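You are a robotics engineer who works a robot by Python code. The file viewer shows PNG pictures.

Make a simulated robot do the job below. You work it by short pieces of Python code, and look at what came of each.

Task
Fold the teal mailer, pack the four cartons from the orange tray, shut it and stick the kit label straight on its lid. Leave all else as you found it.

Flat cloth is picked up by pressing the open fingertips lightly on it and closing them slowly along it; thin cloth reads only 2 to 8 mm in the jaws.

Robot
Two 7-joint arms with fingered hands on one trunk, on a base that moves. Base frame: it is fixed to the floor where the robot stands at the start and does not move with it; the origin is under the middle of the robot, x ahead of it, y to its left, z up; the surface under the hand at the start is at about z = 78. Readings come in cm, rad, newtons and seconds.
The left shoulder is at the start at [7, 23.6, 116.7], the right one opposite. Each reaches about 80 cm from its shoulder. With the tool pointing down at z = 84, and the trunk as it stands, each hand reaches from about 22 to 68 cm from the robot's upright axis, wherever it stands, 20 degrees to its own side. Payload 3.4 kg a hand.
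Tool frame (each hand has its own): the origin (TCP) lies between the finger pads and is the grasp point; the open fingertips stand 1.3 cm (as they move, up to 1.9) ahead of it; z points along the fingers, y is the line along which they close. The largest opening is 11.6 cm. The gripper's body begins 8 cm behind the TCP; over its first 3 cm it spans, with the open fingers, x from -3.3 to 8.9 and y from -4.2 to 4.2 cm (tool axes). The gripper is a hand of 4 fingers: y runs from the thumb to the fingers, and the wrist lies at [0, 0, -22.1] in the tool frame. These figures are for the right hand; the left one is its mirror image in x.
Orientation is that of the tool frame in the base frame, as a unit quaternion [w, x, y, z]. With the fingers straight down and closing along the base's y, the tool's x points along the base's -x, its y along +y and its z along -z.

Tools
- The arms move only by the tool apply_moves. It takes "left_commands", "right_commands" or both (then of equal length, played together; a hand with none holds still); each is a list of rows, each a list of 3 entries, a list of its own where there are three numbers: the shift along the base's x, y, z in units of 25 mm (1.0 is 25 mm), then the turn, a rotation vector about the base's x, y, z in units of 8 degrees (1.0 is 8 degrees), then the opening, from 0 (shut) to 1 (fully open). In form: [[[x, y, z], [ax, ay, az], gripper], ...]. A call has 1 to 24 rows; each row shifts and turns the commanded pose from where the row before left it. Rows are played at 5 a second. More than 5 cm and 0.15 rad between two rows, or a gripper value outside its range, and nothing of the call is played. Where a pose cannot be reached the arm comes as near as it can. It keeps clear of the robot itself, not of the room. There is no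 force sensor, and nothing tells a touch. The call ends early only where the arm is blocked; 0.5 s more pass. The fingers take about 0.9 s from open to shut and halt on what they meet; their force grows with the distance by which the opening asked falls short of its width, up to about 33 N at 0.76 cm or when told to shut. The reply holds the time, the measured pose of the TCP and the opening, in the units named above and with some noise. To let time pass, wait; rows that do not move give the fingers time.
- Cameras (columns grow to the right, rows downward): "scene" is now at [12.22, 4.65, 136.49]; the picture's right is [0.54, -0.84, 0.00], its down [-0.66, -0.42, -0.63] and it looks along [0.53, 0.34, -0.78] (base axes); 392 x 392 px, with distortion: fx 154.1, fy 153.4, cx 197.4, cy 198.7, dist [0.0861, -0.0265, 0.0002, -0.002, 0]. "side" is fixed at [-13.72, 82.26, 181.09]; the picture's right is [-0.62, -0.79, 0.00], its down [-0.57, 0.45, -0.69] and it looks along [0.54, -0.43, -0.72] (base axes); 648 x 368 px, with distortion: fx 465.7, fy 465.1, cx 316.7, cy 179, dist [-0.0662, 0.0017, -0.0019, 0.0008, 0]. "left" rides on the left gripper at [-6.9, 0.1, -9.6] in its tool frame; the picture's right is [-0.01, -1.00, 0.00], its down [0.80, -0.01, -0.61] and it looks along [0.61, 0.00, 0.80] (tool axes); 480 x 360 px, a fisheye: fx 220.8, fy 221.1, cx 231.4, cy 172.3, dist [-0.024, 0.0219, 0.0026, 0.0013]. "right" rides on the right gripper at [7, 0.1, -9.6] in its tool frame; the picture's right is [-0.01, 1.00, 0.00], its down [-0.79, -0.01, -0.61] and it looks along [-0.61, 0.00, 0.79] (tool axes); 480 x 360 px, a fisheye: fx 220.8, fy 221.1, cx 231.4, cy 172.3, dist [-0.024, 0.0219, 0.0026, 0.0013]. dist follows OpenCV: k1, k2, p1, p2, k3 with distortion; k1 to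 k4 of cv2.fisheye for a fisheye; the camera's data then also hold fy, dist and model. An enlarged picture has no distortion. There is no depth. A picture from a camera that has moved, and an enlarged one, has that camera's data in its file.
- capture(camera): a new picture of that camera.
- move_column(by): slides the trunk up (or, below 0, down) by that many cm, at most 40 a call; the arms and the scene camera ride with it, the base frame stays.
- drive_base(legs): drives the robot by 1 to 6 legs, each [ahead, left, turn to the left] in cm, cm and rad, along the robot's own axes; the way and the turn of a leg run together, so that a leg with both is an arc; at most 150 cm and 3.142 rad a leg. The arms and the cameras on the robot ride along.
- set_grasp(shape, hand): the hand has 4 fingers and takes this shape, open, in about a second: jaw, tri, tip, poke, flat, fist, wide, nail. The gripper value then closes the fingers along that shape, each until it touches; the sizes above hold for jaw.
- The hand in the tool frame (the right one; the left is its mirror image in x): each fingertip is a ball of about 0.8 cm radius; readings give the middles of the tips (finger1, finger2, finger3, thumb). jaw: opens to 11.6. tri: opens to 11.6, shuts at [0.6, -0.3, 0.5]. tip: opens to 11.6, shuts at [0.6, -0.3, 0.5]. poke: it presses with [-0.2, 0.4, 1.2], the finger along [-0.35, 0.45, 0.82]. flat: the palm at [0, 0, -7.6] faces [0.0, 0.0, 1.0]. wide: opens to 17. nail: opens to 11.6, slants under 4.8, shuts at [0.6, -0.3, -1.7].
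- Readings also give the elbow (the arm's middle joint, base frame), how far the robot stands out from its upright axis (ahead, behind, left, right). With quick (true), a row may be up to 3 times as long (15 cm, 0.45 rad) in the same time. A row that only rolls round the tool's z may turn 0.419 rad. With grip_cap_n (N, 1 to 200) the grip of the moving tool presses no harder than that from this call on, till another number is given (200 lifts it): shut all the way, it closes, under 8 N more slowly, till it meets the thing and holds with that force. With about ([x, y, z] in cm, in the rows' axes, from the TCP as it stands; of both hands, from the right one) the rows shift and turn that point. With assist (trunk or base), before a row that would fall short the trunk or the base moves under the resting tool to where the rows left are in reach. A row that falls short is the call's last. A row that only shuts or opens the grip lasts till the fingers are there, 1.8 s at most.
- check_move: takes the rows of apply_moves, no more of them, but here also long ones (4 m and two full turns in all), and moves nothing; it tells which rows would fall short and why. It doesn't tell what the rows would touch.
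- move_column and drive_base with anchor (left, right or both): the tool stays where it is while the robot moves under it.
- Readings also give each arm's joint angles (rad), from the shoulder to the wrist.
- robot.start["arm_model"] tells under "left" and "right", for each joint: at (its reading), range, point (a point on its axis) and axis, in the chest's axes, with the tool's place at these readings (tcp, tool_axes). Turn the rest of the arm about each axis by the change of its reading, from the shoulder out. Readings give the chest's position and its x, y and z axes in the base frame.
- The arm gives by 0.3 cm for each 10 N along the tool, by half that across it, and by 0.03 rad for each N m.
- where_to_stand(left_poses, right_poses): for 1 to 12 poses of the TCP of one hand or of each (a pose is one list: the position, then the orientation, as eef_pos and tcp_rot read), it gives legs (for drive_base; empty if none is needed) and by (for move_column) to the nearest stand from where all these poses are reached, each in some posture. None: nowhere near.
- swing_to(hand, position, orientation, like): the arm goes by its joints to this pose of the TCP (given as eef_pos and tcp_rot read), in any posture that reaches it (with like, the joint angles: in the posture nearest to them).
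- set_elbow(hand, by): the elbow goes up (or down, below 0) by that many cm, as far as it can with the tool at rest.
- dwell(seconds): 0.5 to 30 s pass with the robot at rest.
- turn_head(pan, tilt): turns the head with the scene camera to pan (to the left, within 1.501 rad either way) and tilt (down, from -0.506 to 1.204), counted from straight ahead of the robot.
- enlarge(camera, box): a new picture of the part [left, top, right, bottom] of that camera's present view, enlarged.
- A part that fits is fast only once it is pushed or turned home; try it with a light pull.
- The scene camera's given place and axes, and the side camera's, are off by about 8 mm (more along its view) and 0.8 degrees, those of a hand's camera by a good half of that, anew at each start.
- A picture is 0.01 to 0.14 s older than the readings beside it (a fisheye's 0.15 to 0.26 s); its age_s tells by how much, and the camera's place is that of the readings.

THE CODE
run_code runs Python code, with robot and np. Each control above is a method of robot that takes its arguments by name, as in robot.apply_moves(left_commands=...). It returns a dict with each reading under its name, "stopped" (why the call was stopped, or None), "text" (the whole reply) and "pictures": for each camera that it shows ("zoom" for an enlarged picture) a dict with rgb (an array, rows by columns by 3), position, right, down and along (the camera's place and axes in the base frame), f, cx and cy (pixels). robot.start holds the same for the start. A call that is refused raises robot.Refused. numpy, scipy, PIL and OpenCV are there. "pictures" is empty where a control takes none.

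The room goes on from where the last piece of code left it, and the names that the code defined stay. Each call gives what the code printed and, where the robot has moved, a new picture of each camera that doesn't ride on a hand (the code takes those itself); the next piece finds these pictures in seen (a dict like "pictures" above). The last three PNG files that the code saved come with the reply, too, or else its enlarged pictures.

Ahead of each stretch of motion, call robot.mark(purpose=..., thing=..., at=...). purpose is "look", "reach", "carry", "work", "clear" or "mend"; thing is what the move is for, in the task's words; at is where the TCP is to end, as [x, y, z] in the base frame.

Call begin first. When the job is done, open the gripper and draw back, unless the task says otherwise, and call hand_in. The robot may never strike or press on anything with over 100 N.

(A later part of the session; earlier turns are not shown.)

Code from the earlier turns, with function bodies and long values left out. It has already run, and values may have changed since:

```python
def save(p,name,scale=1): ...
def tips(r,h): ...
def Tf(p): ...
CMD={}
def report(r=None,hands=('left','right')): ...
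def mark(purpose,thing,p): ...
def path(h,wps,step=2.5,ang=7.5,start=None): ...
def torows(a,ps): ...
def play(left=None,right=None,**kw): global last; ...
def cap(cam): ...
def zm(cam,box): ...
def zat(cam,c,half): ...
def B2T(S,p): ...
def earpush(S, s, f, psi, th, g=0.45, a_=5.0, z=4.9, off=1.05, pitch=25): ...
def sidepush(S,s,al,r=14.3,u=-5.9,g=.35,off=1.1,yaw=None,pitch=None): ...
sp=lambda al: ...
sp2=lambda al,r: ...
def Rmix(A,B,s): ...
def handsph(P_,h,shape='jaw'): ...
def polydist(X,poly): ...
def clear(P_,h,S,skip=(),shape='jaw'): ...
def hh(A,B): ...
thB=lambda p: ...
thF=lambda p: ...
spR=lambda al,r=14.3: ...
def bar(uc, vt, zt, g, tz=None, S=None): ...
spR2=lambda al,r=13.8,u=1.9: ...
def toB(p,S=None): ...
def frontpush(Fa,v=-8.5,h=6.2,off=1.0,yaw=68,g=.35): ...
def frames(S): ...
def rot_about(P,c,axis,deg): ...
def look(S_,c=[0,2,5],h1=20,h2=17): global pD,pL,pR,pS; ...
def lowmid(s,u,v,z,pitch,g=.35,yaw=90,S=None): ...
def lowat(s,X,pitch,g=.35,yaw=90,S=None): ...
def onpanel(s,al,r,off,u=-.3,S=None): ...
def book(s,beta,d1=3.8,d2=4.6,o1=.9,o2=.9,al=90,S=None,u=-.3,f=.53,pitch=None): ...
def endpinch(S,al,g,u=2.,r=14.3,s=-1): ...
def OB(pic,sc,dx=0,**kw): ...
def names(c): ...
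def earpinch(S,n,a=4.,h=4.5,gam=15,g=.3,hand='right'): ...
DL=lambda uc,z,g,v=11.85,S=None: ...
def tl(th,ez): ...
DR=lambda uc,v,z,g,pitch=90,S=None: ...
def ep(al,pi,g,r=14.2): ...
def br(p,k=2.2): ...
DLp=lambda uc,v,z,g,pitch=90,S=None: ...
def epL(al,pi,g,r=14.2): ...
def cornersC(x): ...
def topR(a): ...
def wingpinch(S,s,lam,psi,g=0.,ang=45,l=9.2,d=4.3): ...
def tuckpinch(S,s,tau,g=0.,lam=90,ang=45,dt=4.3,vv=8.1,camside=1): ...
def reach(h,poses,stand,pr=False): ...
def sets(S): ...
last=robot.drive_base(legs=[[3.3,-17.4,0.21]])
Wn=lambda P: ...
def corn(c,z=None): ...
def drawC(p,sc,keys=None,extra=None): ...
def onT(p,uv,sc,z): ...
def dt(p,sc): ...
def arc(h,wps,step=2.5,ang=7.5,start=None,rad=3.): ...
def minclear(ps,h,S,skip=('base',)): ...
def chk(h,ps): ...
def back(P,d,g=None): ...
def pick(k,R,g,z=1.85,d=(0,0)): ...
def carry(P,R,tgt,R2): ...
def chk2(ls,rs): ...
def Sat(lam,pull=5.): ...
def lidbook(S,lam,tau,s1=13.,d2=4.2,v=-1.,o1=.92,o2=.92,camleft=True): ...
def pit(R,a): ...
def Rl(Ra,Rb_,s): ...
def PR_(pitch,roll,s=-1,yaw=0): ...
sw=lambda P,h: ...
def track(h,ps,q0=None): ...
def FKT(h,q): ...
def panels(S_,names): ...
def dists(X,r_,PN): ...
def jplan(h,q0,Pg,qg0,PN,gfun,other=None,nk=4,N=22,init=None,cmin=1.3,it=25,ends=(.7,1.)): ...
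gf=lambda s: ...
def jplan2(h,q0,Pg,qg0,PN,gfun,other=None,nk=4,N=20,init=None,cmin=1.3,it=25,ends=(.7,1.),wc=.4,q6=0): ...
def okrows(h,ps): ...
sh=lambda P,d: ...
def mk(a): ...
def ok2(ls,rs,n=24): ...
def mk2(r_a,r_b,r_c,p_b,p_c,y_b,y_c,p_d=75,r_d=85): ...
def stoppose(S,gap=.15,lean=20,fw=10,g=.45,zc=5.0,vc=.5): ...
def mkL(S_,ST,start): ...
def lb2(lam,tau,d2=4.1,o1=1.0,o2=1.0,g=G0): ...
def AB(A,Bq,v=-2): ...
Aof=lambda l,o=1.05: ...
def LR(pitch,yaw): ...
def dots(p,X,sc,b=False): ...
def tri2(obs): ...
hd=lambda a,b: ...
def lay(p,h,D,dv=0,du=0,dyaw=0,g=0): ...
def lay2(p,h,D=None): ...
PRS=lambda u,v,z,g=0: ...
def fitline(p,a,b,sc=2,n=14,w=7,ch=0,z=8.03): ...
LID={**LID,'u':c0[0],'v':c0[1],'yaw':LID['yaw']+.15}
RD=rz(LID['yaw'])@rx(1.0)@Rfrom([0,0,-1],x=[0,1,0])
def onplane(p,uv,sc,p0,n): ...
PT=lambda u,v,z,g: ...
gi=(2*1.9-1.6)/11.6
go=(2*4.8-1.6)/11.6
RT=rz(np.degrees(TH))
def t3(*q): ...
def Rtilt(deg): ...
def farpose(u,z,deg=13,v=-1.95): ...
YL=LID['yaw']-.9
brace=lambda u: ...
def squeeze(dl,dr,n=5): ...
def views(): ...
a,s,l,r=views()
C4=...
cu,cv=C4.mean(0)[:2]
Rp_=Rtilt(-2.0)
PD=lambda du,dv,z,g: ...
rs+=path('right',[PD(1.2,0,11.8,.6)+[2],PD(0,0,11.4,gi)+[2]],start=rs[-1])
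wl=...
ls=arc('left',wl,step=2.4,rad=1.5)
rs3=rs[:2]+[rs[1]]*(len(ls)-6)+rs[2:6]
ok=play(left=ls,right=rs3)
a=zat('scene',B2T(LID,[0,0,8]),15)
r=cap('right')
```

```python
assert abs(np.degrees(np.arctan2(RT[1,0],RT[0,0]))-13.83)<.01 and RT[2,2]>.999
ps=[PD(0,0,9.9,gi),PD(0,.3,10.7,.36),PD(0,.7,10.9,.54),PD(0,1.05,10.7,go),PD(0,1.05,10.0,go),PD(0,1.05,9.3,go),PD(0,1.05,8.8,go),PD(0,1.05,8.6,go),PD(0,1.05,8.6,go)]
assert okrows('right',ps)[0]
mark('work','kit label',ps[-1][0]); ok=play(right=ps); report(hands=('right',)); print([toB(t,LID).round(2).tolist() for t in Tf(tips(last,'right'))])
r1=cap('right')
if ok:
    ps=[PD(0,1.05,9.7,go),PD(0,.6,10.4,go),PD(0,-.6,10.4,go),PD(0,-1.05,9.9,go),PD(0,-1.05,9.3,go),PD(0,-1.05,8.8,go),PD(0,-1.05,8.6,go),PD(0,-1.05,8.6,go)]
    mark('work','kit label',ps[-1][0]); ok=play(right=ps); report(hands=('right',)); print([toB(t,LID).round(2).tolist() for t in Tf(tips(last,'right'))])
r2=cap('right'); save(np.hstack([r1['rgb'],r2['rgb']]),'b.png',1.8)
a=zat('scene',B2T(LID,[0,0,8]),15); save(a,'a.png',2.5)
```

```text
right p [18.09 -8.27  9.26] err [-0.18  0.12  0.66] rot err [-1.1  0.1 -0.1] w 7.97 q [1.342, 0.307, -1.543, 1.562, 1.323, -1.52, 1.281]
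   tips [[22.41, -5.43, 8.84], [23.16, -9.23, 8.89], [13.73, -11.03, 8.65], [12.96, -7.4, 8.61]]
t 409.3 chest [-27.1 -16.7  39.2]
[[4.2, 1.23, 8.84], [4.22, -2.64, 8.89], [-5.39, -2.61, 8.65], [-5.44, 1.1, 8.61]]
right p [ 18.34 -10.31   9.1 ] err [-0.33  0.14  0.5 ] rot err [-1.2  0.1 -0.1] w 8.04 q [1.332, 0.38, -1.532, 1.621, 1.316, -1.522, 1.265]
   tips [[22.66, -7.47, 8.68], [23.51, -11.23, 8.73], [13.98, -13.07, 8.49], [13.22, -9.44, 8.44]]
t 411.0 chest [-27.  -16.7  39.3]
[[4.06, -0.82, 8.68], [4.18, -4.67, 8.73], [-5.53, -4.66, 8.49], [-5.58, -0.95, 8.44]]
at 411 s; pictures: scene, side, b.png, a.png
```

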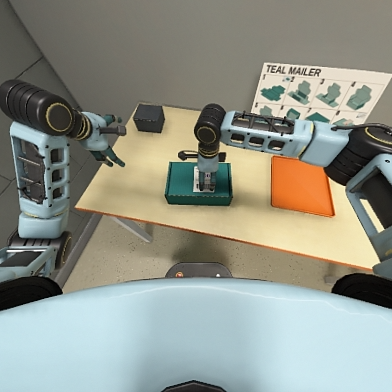

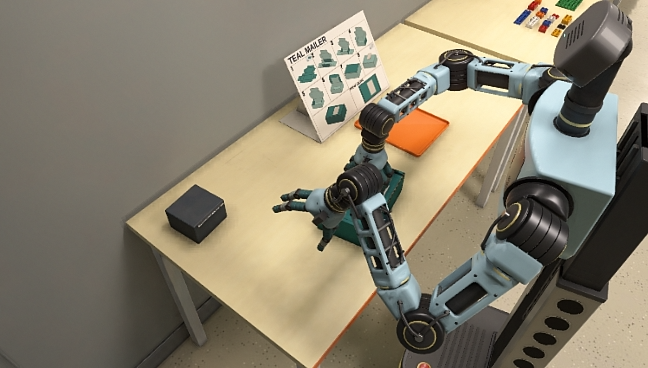

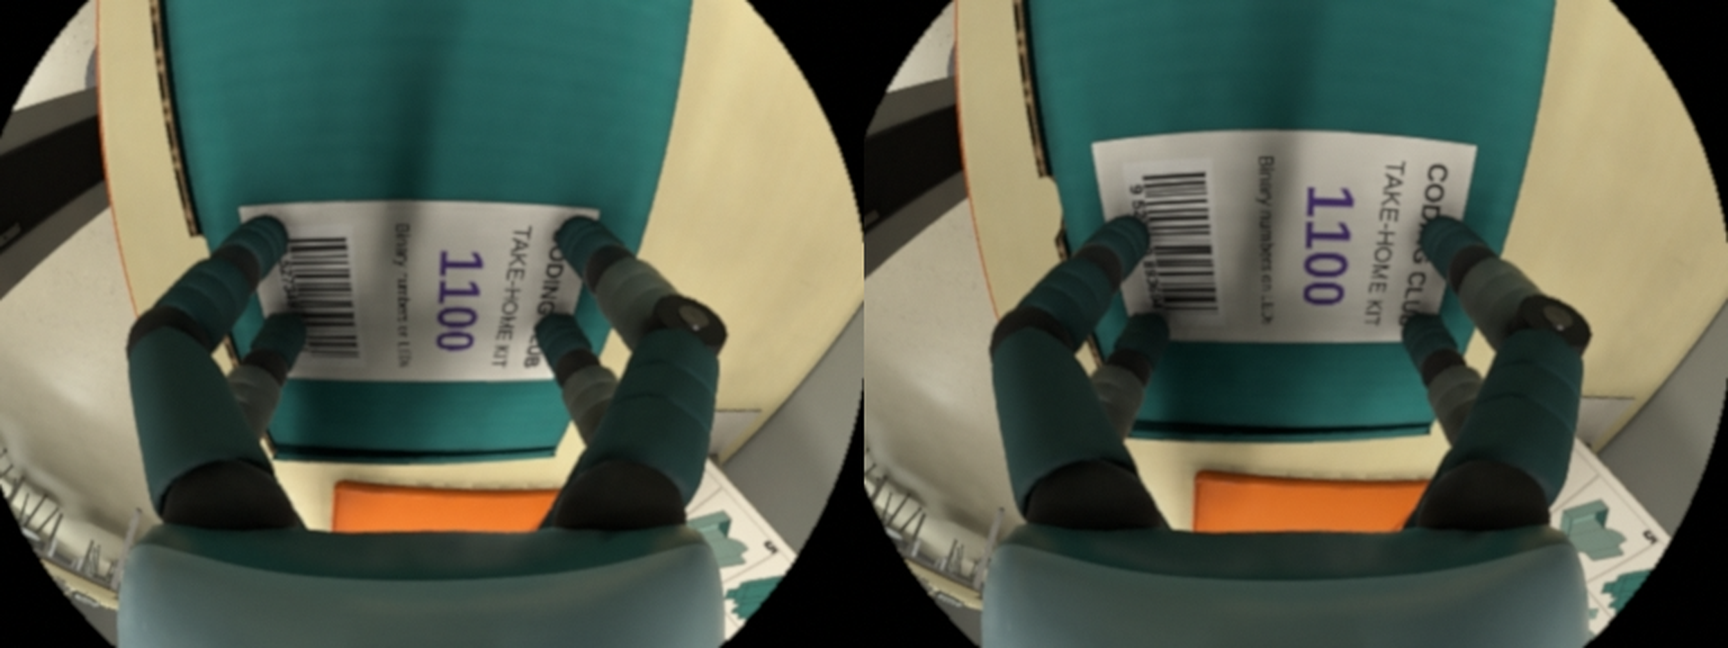

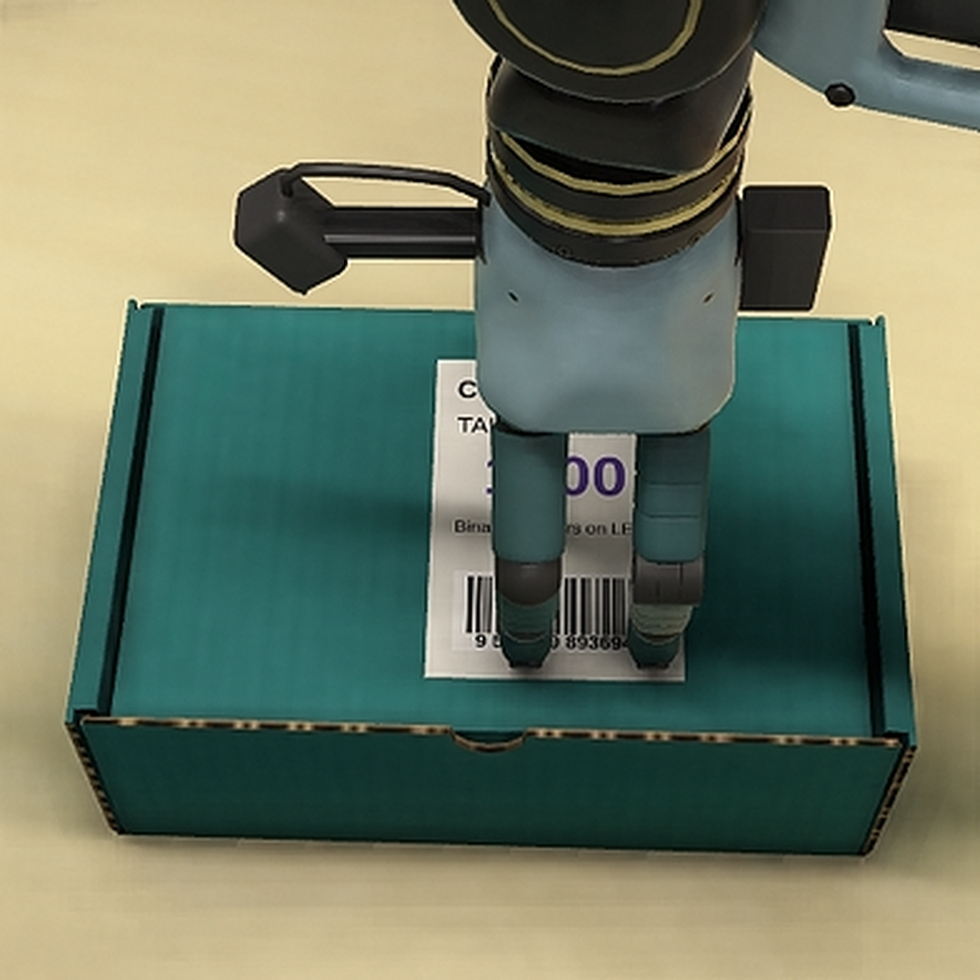

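```python
assert abs(np.degrees(np.arctan2(RT[1,0],RT[0,0]))-13.83)<.01 and RT[2,2]>.999
ps=[PD(0,-1.05,9.9,go)]
ps+=arc('right',[(PD(0,-1.05,14,go)[0],Rp_,.8),(np.array([21.,-26,23.]),RD,1.)],start=ps[0],step=2.5,rad=2.)
print(okrows('right',ps),[q_[0].round(1).tolist() for q_ in ps]); assert okrows('right',ps)[0]
mark('clear','kit label',ps[-1][0]); play(right=ps); report()
last=robot.dwell(seconds=1.5)
a=zat('scene',B2T(LID,[0,0,8]),15); save(a,'a.png',2.5)
r=zat('right',B2T(LID,[0,0,8]),11); save(r,'b.png',2)
s=zat('side',B2T(LID,[0,-4,6]),12); save(s,'c.png',1.5)
```

```text
(True, 'every row is in reach') [[18.7, -10.5, 9.9], [18.7, -10.5, 12.4], [18.8, -11.4, 14.4], [19.1, -13.3, 15.6], [19.4, -15.4, 16.9], [19.7, -17.6, 18.1], [20.1, -19.7, 19.4], [20.4, -21.7, 20.5], [20.7, -23.8, 21.8], [21.0, -26.0, 23.0]]
left p [17.05 19.02 21.01] err [0.05 0.02 0.01] rot err [0.  0.1 0.2] w 11.61 q [0.414, 0.478, -0.12, 2.203, 0.478, -1.902, 0.377]
   tips [[23.06, 18.31, 24.28], [22.34, 22.08, 24.32], [11.53, 19.84, 16.89], [12.32, 16.13, 16.94]]
right p [ 20.81 -25.97  22.87] err [-0.19  0.03 -0.13] rot err [-0.8 -0.   0.1] w 11.57 q [1.534, 0.874, -1.333, 1.887, 1.616, -1.775, 1.033]
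   tips [[26.89, -22.86, 22.47], [27.68, -26.59, 22.43], [14.71, -29.09, 22.36], [13.93, -25.42, 22.43]]
t 413.6 chest [-27.  -16.8  38.9]
Traceback (most recent call last):
  File "code243", line 8, in <module>
    r=zat('right',B2T(LID,[0,0,8]),11); save(r,'b.png',2)
  File "code12", line 60, in zat
    return zm(cam,[max(0,uv[0]-rw),max(0,uv[1]-rad),min(W_,uv[0]+rw),min(H_,uv[1]+rad)])
  File "code12", line 56, in zm
    def zm(cam,box): return fix(zoom(cam,box),cam)
                                ~~~~^^^^^^^^^
  File "code3", line 39, in zoom
    def zoom(cam,box): return robot.enlarge(camera=cam,box=[int(v) for v in box])['pictures']['zoom']
                              ~~~~~~~~~~~~~^^^^^^^^^^^^^^^^^^^^^^^^^^^^^^^^^^^^^^
Refused: -22 is not a number from 0 to 360
at 415 s; pictures: scene, side, a.png
```

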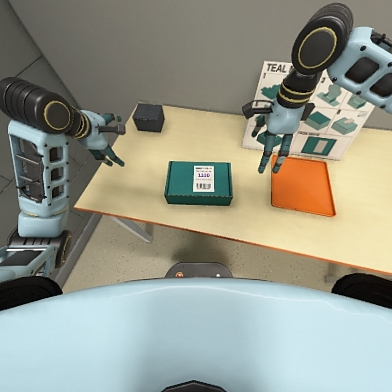

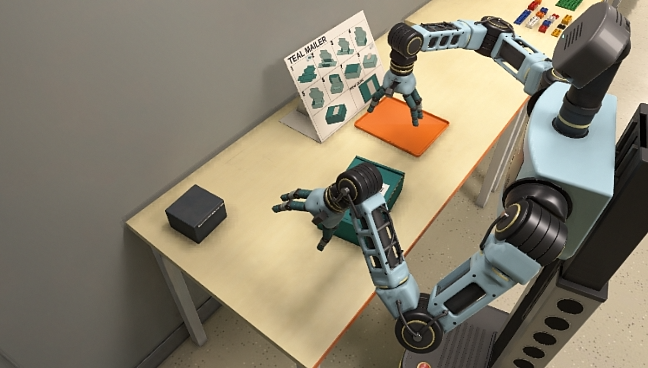

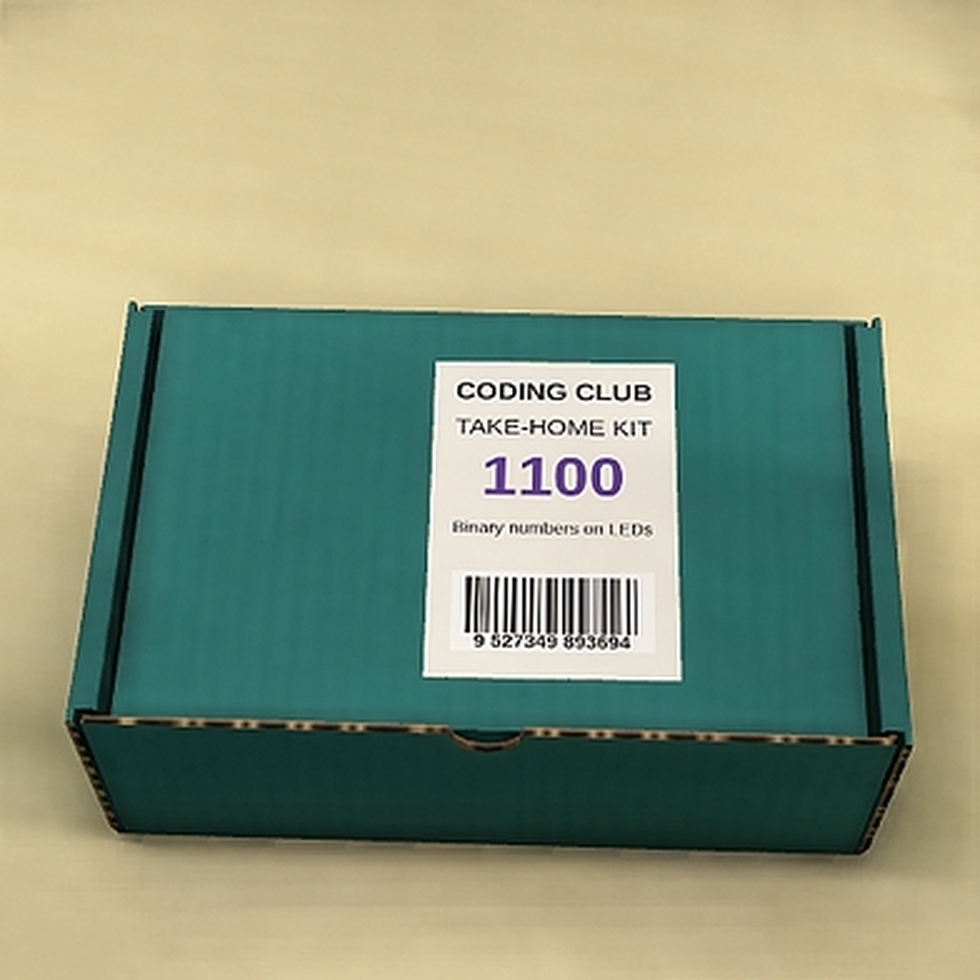

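```python
b=zat('scene',B2T(LID,[-.4,-1.8,8]),8.5); save(b,'b.png',2.5)
print('label far ',fitline(a,(436,361),(672,364),sc=2.5,z=8.0))
print('label near',fitline(a,(423,677),(682,680),sc=2.5,z=7.67))
print('label left',fitline(a,(436,361),(423,677),sc=2.5,z=7.85))
print('label right',fitline(a,(672,364),(682,680),sc=2.5,z=7.85))
print('lid back  ',fitline(a,(165,306),(845,322),sc=2.5,z=8.0))
print('lid left',fitline(a,(164,312),(111,710),sc=2.5,z=7.8,ch=1,w=4))
print('lid right',fitline(a,(844,328),(868,728),sc=2.5,z=7.8,ch=1,w=4))
s0=robot.start['pictures']['side']['rgb']; s1=cap('side')['rgb']
save(np.vstack([s0,s1]),'a.png',1.7)
k=zm('side',[275,0,400,150]); save(k,'c.png',1.6)
```

```text
label far  (array([ 4.99, -1.84]), np.float64(-0.12))
label near (array([-6.44, -1.8 ]), np.float64(-0.36))
label left (array([-0.89,  1.99]), np.float64(-0.28))
label right (array([-0.92, -5.62]), np.float64(-0.58))
lid back   (array([ 7.  , -0.23]), np.float64(-1.11))
lid left (array([-0.6, 11. ]), np.float64(-0.61))
lid right (array([ -1.01, -11.03]), np.float64(-1.37))
at 415 s; pictures: b.png, a.png, c.png
```

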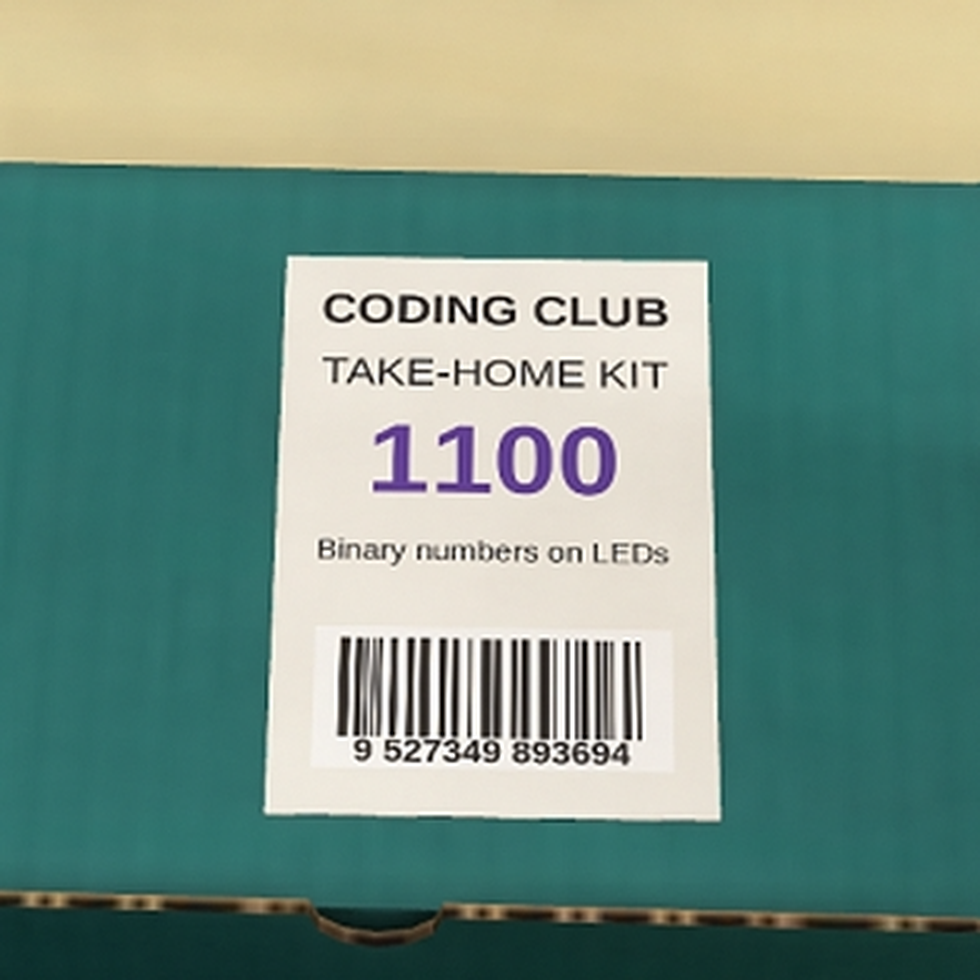

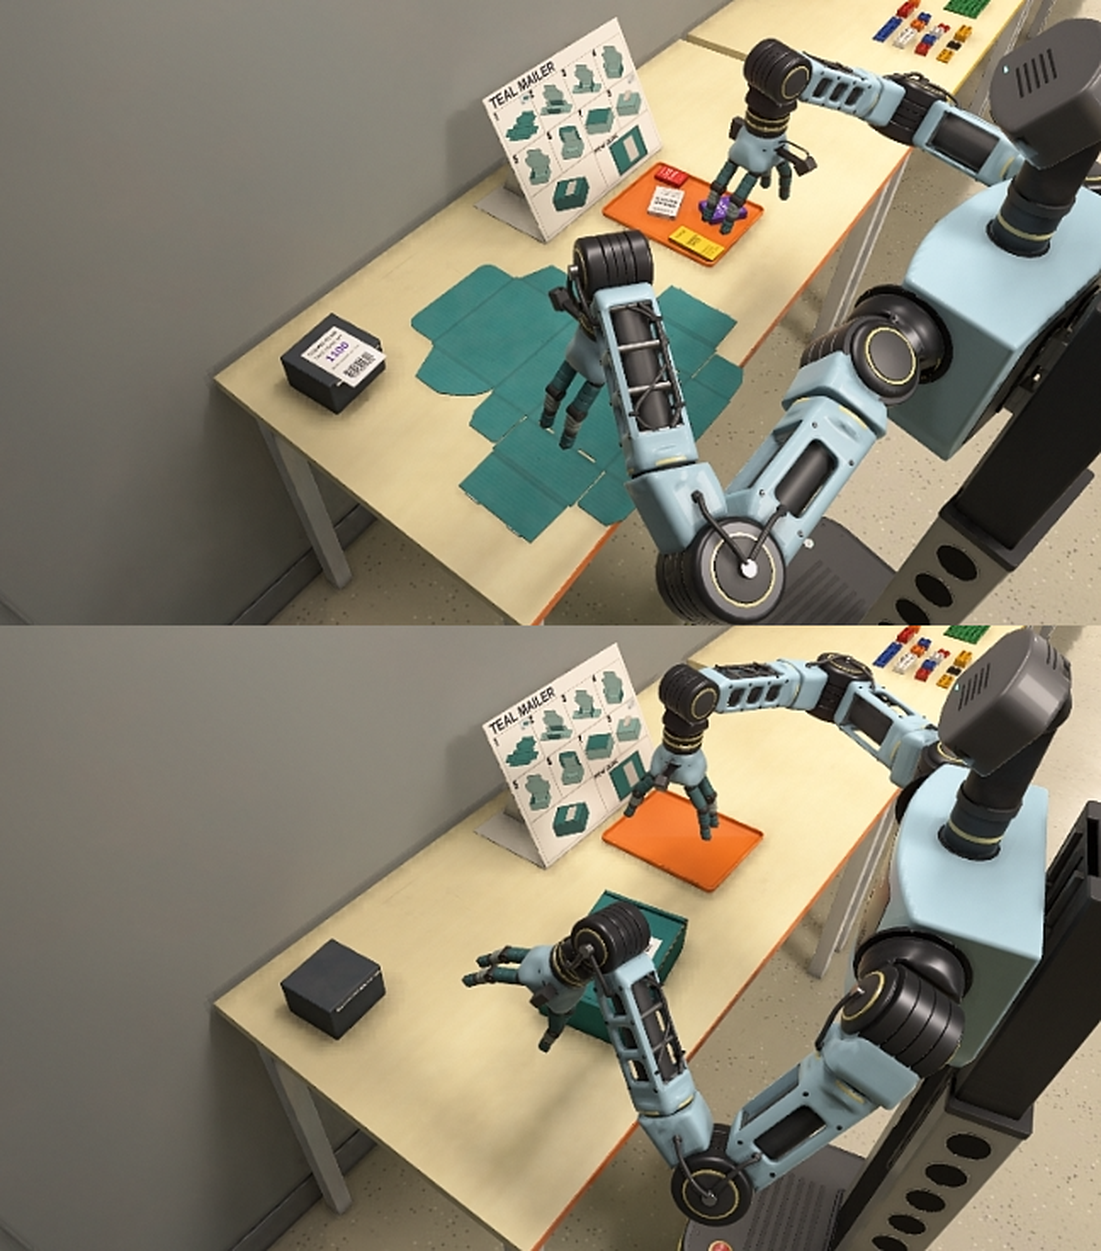

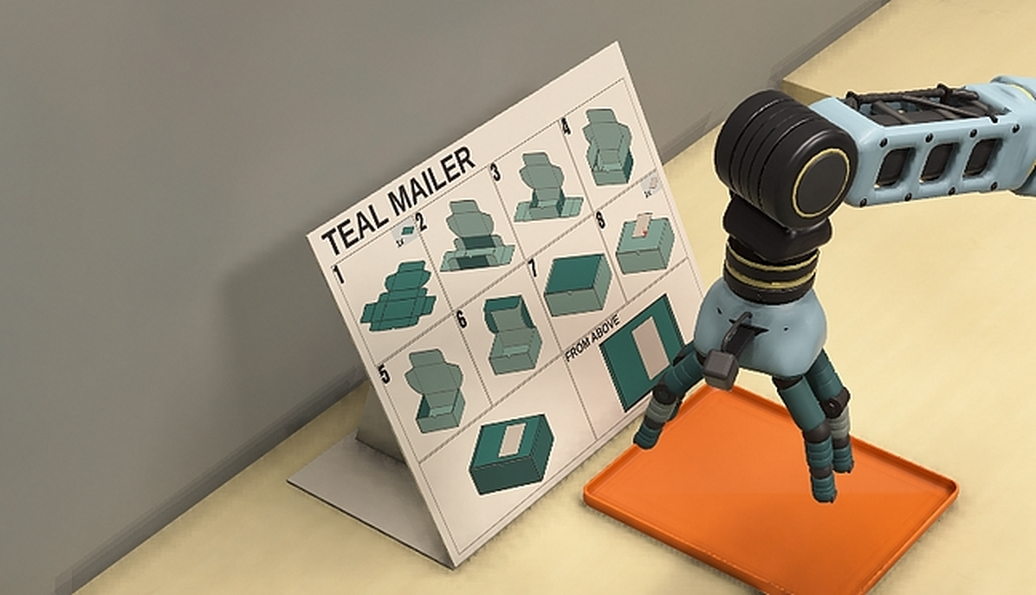

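Request:
hand_in()

```text
Handed in.
```

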